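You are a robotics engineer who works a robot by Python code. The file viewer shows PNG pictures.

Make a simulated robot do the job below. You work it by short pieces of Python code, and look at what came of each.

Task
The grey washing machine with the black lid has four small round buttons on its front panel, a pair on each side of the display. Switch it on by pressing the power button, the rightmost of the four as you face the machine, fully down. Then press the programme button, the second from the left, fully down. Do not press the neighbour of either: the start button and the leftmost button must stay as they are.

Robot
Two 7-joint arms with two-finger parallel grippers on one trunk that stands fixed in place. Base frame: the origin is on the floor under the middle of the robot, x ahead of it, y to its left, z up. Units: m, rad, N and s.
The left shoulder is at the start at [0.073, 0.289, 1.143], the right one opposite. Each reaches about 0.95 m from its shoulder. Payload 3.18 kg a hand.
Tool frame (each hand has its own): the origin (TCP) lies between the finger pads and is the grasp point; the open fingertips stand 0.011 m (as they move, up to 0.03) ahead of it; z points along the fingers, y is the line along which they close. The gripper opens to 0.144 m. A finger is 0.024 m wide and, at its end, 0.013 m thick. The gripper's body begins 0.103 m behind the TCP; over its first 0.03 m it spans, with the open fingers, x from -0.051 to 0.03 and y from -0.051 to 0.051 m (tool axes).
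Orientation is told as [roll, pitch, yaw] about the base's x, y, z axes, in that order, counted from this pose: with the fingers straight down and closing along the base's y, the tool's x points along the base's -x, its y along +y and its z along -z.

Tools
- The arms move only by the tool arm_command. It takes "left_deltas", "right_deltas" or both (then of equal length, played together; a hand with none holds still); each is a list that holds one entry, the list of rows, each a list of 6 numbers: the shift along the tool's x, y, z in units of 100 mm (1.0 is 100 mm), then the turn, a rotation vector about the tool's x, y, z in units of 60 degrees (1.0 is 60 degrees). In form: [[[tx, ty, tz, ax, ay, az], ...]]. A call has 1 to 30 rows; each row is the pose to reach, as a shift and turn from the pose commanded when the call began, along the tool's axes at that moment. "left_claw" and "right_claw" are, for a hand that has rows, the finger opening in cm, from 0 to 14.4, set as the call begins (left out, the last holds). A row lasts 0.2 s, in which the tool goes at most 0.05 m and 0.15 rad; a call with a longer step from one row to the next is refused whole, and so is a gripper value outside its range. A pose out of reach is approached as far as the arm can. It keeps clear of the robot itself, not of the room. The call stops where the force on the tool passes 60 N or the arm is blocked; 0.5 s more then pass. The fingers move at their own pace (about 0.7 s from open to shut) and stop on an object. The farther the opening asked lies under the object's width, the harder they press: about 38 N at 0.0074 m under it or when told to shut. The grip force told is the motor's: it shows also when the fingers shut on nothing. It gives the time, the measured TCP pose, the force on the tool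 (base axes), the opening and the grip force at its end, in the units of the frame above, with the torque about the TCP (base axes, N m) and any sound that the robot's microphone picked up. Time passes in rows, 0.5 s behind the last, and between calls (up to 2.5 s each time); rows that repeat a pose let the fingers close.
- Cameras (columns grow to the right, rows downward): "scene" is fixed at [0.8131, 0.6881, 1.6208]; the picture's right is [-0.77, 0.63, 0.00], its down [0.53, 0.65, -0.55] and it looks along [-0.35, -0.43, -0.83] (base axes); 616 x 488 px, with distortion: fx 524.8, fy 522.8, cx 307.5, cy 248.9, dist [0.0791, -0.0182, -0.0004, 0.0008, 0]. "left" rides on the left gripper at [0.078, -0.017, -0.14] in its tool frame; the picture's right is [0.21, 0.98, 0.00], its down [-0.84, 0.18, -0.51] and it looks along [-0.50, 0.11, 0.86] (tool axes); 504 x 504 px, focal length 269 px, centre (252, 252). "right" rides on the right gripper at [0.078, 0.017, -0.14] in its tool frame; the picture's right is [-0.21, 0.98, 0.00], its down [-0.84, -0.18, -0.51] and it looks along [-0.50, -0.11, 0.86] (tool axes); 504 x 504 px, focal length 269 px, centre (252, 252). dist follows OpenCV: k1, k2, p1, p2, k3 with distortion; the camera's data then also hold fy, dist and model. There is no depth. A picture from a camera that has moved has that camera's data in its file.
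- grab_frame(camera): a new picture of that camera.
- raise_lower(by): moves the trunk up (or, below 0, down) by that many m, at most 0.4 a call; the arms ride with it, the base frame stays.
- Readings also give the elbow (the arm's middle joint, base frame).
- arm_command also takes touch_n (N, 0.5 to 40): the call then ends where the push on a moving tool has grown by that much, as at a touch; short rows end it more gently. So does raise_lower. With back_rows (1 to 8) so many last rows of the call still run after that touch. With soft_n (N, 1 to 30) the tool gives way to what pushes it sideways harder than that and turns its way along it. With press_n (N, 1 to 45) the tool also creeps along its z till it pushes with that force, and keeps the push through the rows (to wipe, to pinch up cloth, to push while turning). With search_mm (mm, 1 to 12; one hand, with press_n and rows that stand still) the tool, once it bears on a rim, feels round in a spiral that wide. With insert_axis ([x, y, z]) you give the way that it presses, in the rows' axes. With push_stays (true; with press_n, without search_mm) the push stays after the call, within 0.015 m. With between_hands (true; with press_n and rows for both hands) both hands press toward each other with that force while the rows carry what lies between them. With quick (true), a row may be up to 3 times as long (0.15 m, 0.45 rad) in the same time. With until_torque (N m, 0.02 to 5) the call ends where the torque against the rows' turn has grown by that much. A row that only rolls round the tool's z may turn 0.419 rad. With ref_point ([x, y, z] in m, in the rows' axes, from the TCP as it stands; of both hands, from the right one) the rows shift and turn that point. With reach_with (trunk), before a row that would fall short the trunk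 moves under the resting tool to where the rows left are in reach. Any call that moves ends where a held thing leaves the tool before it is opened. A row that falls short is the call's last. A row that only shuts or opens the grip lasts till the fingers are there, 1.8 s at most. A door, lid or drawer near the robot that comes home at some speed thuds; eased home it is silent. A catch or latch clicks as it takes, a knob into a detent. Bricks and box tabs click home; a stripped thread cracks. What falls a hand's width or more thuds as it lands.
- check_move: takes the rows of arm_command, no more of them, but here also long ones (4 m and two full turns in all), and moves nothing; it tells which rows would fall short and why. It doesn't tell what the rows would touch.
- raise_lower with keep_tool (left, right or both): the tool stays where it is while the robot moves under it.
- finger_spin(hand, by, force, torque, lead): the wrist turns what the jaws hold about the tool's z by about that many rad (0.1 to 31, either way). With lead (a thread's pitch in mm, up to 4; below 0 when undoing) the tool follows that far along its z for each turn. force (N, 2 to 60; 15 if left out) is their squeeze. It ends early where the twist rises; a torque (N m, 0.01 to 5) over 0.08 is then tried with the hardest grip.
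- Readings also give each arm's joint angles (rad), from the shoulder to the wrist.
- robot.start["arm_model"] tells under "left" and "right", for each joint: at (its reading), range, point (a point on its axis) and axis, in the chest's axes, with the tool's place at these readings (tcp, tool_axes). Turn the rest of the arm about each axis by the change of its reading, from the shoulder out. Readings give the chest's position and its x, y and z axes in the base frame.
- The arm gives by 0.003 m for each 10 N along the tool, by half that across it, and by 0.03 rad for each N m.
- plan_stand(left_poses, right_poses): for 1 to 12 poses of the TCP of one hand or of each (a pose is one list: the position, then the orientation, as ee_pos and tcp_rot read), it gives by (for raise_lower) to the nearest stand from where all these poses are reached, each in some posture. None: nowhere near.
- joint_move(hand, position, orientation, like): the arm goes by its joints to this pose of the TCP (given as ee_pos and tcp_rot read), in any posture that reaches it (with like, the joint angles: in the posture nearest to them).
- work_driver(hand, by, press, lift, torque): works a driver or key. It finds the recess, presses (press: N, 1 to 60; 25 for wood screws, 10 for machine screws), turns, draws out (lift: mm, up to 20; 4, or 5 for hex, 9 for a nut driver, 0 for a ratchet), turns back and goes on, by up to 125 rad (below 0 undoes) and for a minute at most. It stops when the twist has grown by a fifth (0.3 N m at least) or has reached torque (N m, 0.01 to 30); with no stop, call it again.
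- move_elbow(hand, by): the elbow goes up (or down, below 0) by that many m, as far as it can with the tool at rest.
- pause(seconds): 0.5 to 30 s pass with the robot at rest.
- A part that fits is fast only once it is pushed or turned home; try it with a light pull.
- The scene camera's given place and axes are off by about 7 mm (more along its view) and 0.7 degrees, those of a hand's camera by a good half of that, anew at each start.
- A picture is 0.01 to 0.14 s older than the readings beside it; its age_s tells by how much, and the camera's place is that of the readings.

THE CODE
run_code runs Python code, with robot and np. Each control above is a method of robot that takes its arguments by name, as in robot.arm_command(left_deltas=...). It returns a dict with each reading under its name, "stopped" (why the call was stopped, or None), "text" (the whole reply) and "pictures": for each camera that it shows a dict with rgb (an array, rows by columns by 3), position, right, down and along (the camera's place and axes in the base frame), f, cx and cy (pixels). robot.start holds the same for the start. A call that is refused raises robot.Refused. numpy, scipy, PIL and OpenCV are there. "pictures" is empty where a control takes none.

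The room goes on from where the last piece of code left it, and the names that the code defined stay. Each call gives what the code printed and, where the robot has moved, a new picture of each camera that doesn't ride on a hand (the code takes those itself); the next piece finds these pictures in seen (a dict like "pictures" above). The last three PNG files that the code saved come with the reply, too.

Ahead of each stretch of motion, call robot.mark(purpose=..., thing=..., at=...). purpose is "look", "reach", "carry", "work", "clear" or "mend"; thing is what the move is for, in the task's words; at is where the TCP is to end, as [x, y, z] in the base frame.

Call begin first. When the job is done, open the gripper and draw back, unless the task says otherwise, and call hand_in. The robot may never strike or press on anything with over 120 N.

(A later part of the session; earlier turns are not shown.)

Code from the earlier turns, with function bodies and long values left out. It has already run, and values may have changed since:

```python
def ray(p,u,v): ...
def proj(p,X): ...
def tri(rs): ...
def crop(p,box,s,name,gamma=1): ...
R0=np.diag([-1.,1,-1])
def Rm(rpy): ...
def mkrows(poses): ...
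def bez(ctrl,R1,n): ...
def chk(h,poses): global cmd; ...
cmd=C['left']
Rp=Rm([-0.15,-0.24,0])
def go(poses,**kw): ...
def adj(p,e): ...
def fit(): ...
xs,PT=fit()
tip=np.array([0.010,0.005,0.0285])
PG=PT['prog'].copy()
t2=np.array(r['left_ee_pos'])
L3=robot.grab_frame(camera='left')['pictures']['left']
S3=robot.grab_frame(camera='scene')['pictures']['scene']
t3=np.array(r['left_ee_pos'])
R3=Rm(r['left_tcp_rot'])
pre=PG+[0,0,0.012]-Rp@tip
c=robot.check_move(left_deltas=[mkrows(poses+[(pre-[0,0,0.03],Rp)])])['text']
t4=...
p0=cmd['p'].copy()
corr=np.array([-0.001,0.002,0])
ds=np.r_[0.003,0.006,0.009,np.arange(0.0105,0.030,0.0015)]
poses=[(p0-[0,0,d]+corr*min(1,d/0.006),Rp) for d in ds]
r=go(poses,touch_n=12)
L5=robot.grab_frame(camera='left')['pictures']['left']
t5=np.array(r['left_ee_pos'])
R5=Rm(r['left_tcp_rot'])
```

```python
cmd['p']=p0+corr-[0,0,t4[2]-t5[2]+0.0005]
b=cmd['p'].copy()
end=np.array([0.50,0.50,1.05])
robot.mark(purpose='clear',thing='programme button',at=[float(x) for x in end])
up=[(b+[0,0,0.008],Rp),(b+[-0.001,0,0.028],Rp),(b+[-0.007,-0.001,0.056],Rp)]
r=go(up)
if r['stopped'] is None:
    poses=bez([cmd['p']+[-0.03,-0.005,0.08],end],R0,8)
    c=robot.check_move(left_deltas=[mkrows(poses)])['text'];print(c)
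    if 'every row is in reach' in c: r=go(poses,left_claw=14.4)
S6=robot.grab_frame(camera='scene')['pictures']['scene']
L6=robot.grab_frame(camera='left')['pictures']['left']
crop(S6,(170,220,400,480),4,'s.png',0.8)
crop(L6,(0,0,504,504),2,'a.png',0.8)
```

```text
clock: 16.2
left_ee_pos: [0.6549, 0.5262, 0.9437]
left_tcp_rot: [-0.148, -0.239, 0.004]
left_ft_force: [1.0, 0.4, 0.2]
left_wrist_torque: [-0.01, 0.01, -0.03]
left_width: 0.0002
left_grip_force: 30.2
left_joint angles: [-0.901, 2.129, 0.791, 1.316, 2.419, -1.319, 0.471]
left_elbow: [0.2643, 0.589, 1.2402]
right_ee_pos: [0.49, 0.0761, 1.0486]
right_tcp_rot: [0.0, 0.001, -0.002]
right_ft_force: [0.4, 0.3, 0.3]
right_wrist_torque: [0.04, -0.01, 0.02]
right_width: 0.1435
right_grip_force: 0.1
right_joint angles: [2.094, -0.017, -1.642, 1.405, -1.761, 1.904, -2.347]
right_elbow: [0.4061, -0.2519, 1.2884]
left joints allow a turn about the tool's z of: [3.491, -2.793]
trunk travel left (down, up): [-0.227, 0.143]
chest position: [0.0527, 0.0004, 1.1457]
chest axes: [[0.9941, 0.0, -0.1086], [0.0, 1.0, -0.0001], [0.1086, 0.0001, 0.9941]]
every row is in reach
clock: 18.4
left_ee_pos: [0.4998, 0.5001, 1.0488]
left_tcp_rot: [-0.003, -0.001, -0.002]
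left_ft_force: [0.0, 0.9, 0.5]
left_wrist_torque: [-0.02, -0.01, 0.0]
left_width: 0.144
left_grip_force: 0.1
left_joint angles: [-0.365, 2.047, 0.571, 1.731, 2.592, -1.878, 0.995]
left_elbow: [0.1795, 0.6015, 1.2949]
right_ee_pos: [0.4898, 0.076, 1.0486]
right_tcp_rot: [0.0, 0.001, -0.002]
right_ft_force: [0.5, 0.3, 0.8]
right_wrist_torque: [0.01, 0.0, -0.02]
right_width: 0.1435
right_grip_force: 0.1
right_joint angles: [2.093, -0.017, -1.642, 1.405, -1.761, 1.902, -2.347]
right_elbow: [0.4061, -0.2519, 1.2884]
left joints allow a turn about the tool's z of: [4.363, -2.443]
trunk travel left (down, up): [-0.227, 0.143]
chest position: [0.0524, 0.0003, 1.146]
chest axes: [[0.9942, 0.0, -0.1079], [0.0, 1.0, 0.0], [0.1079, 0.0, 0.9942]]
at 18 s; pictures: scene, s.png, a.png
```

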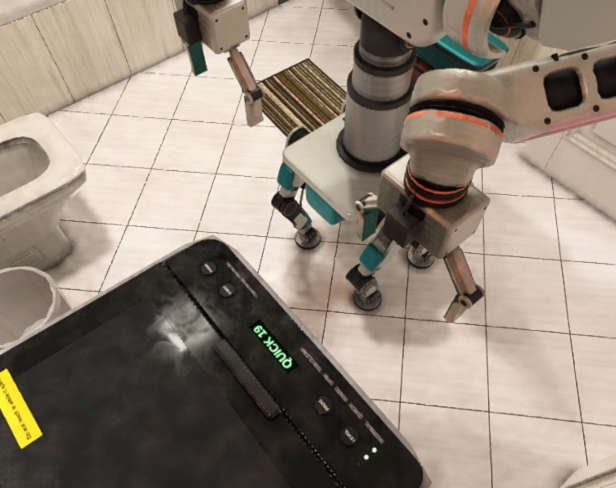

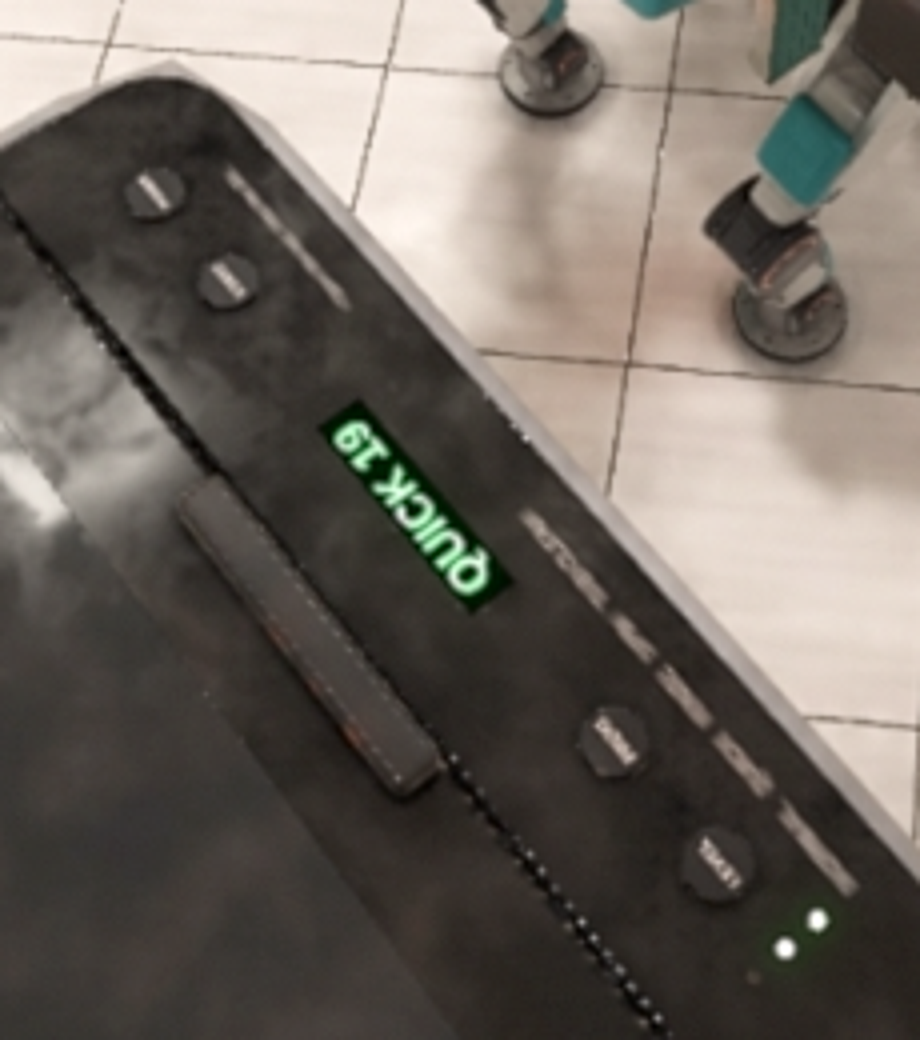

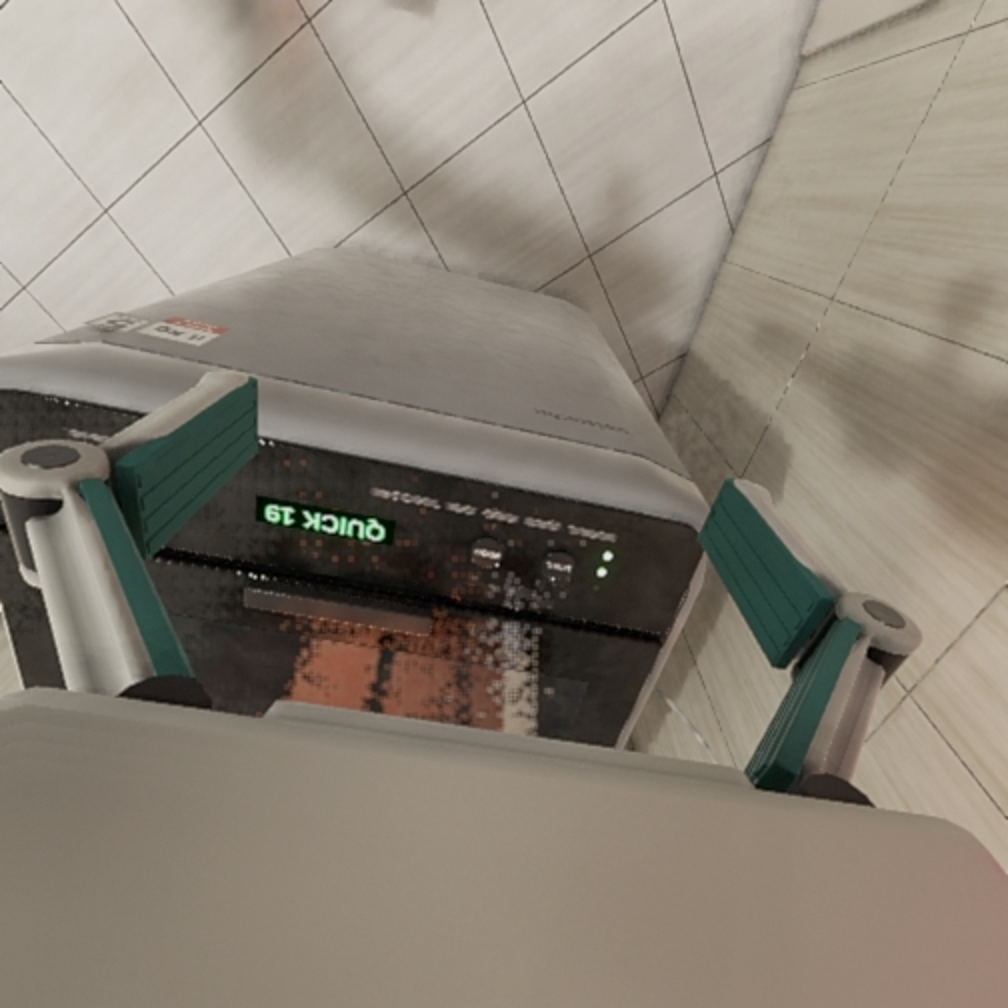

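Request:
hand_in()

```text
Handed in.
```

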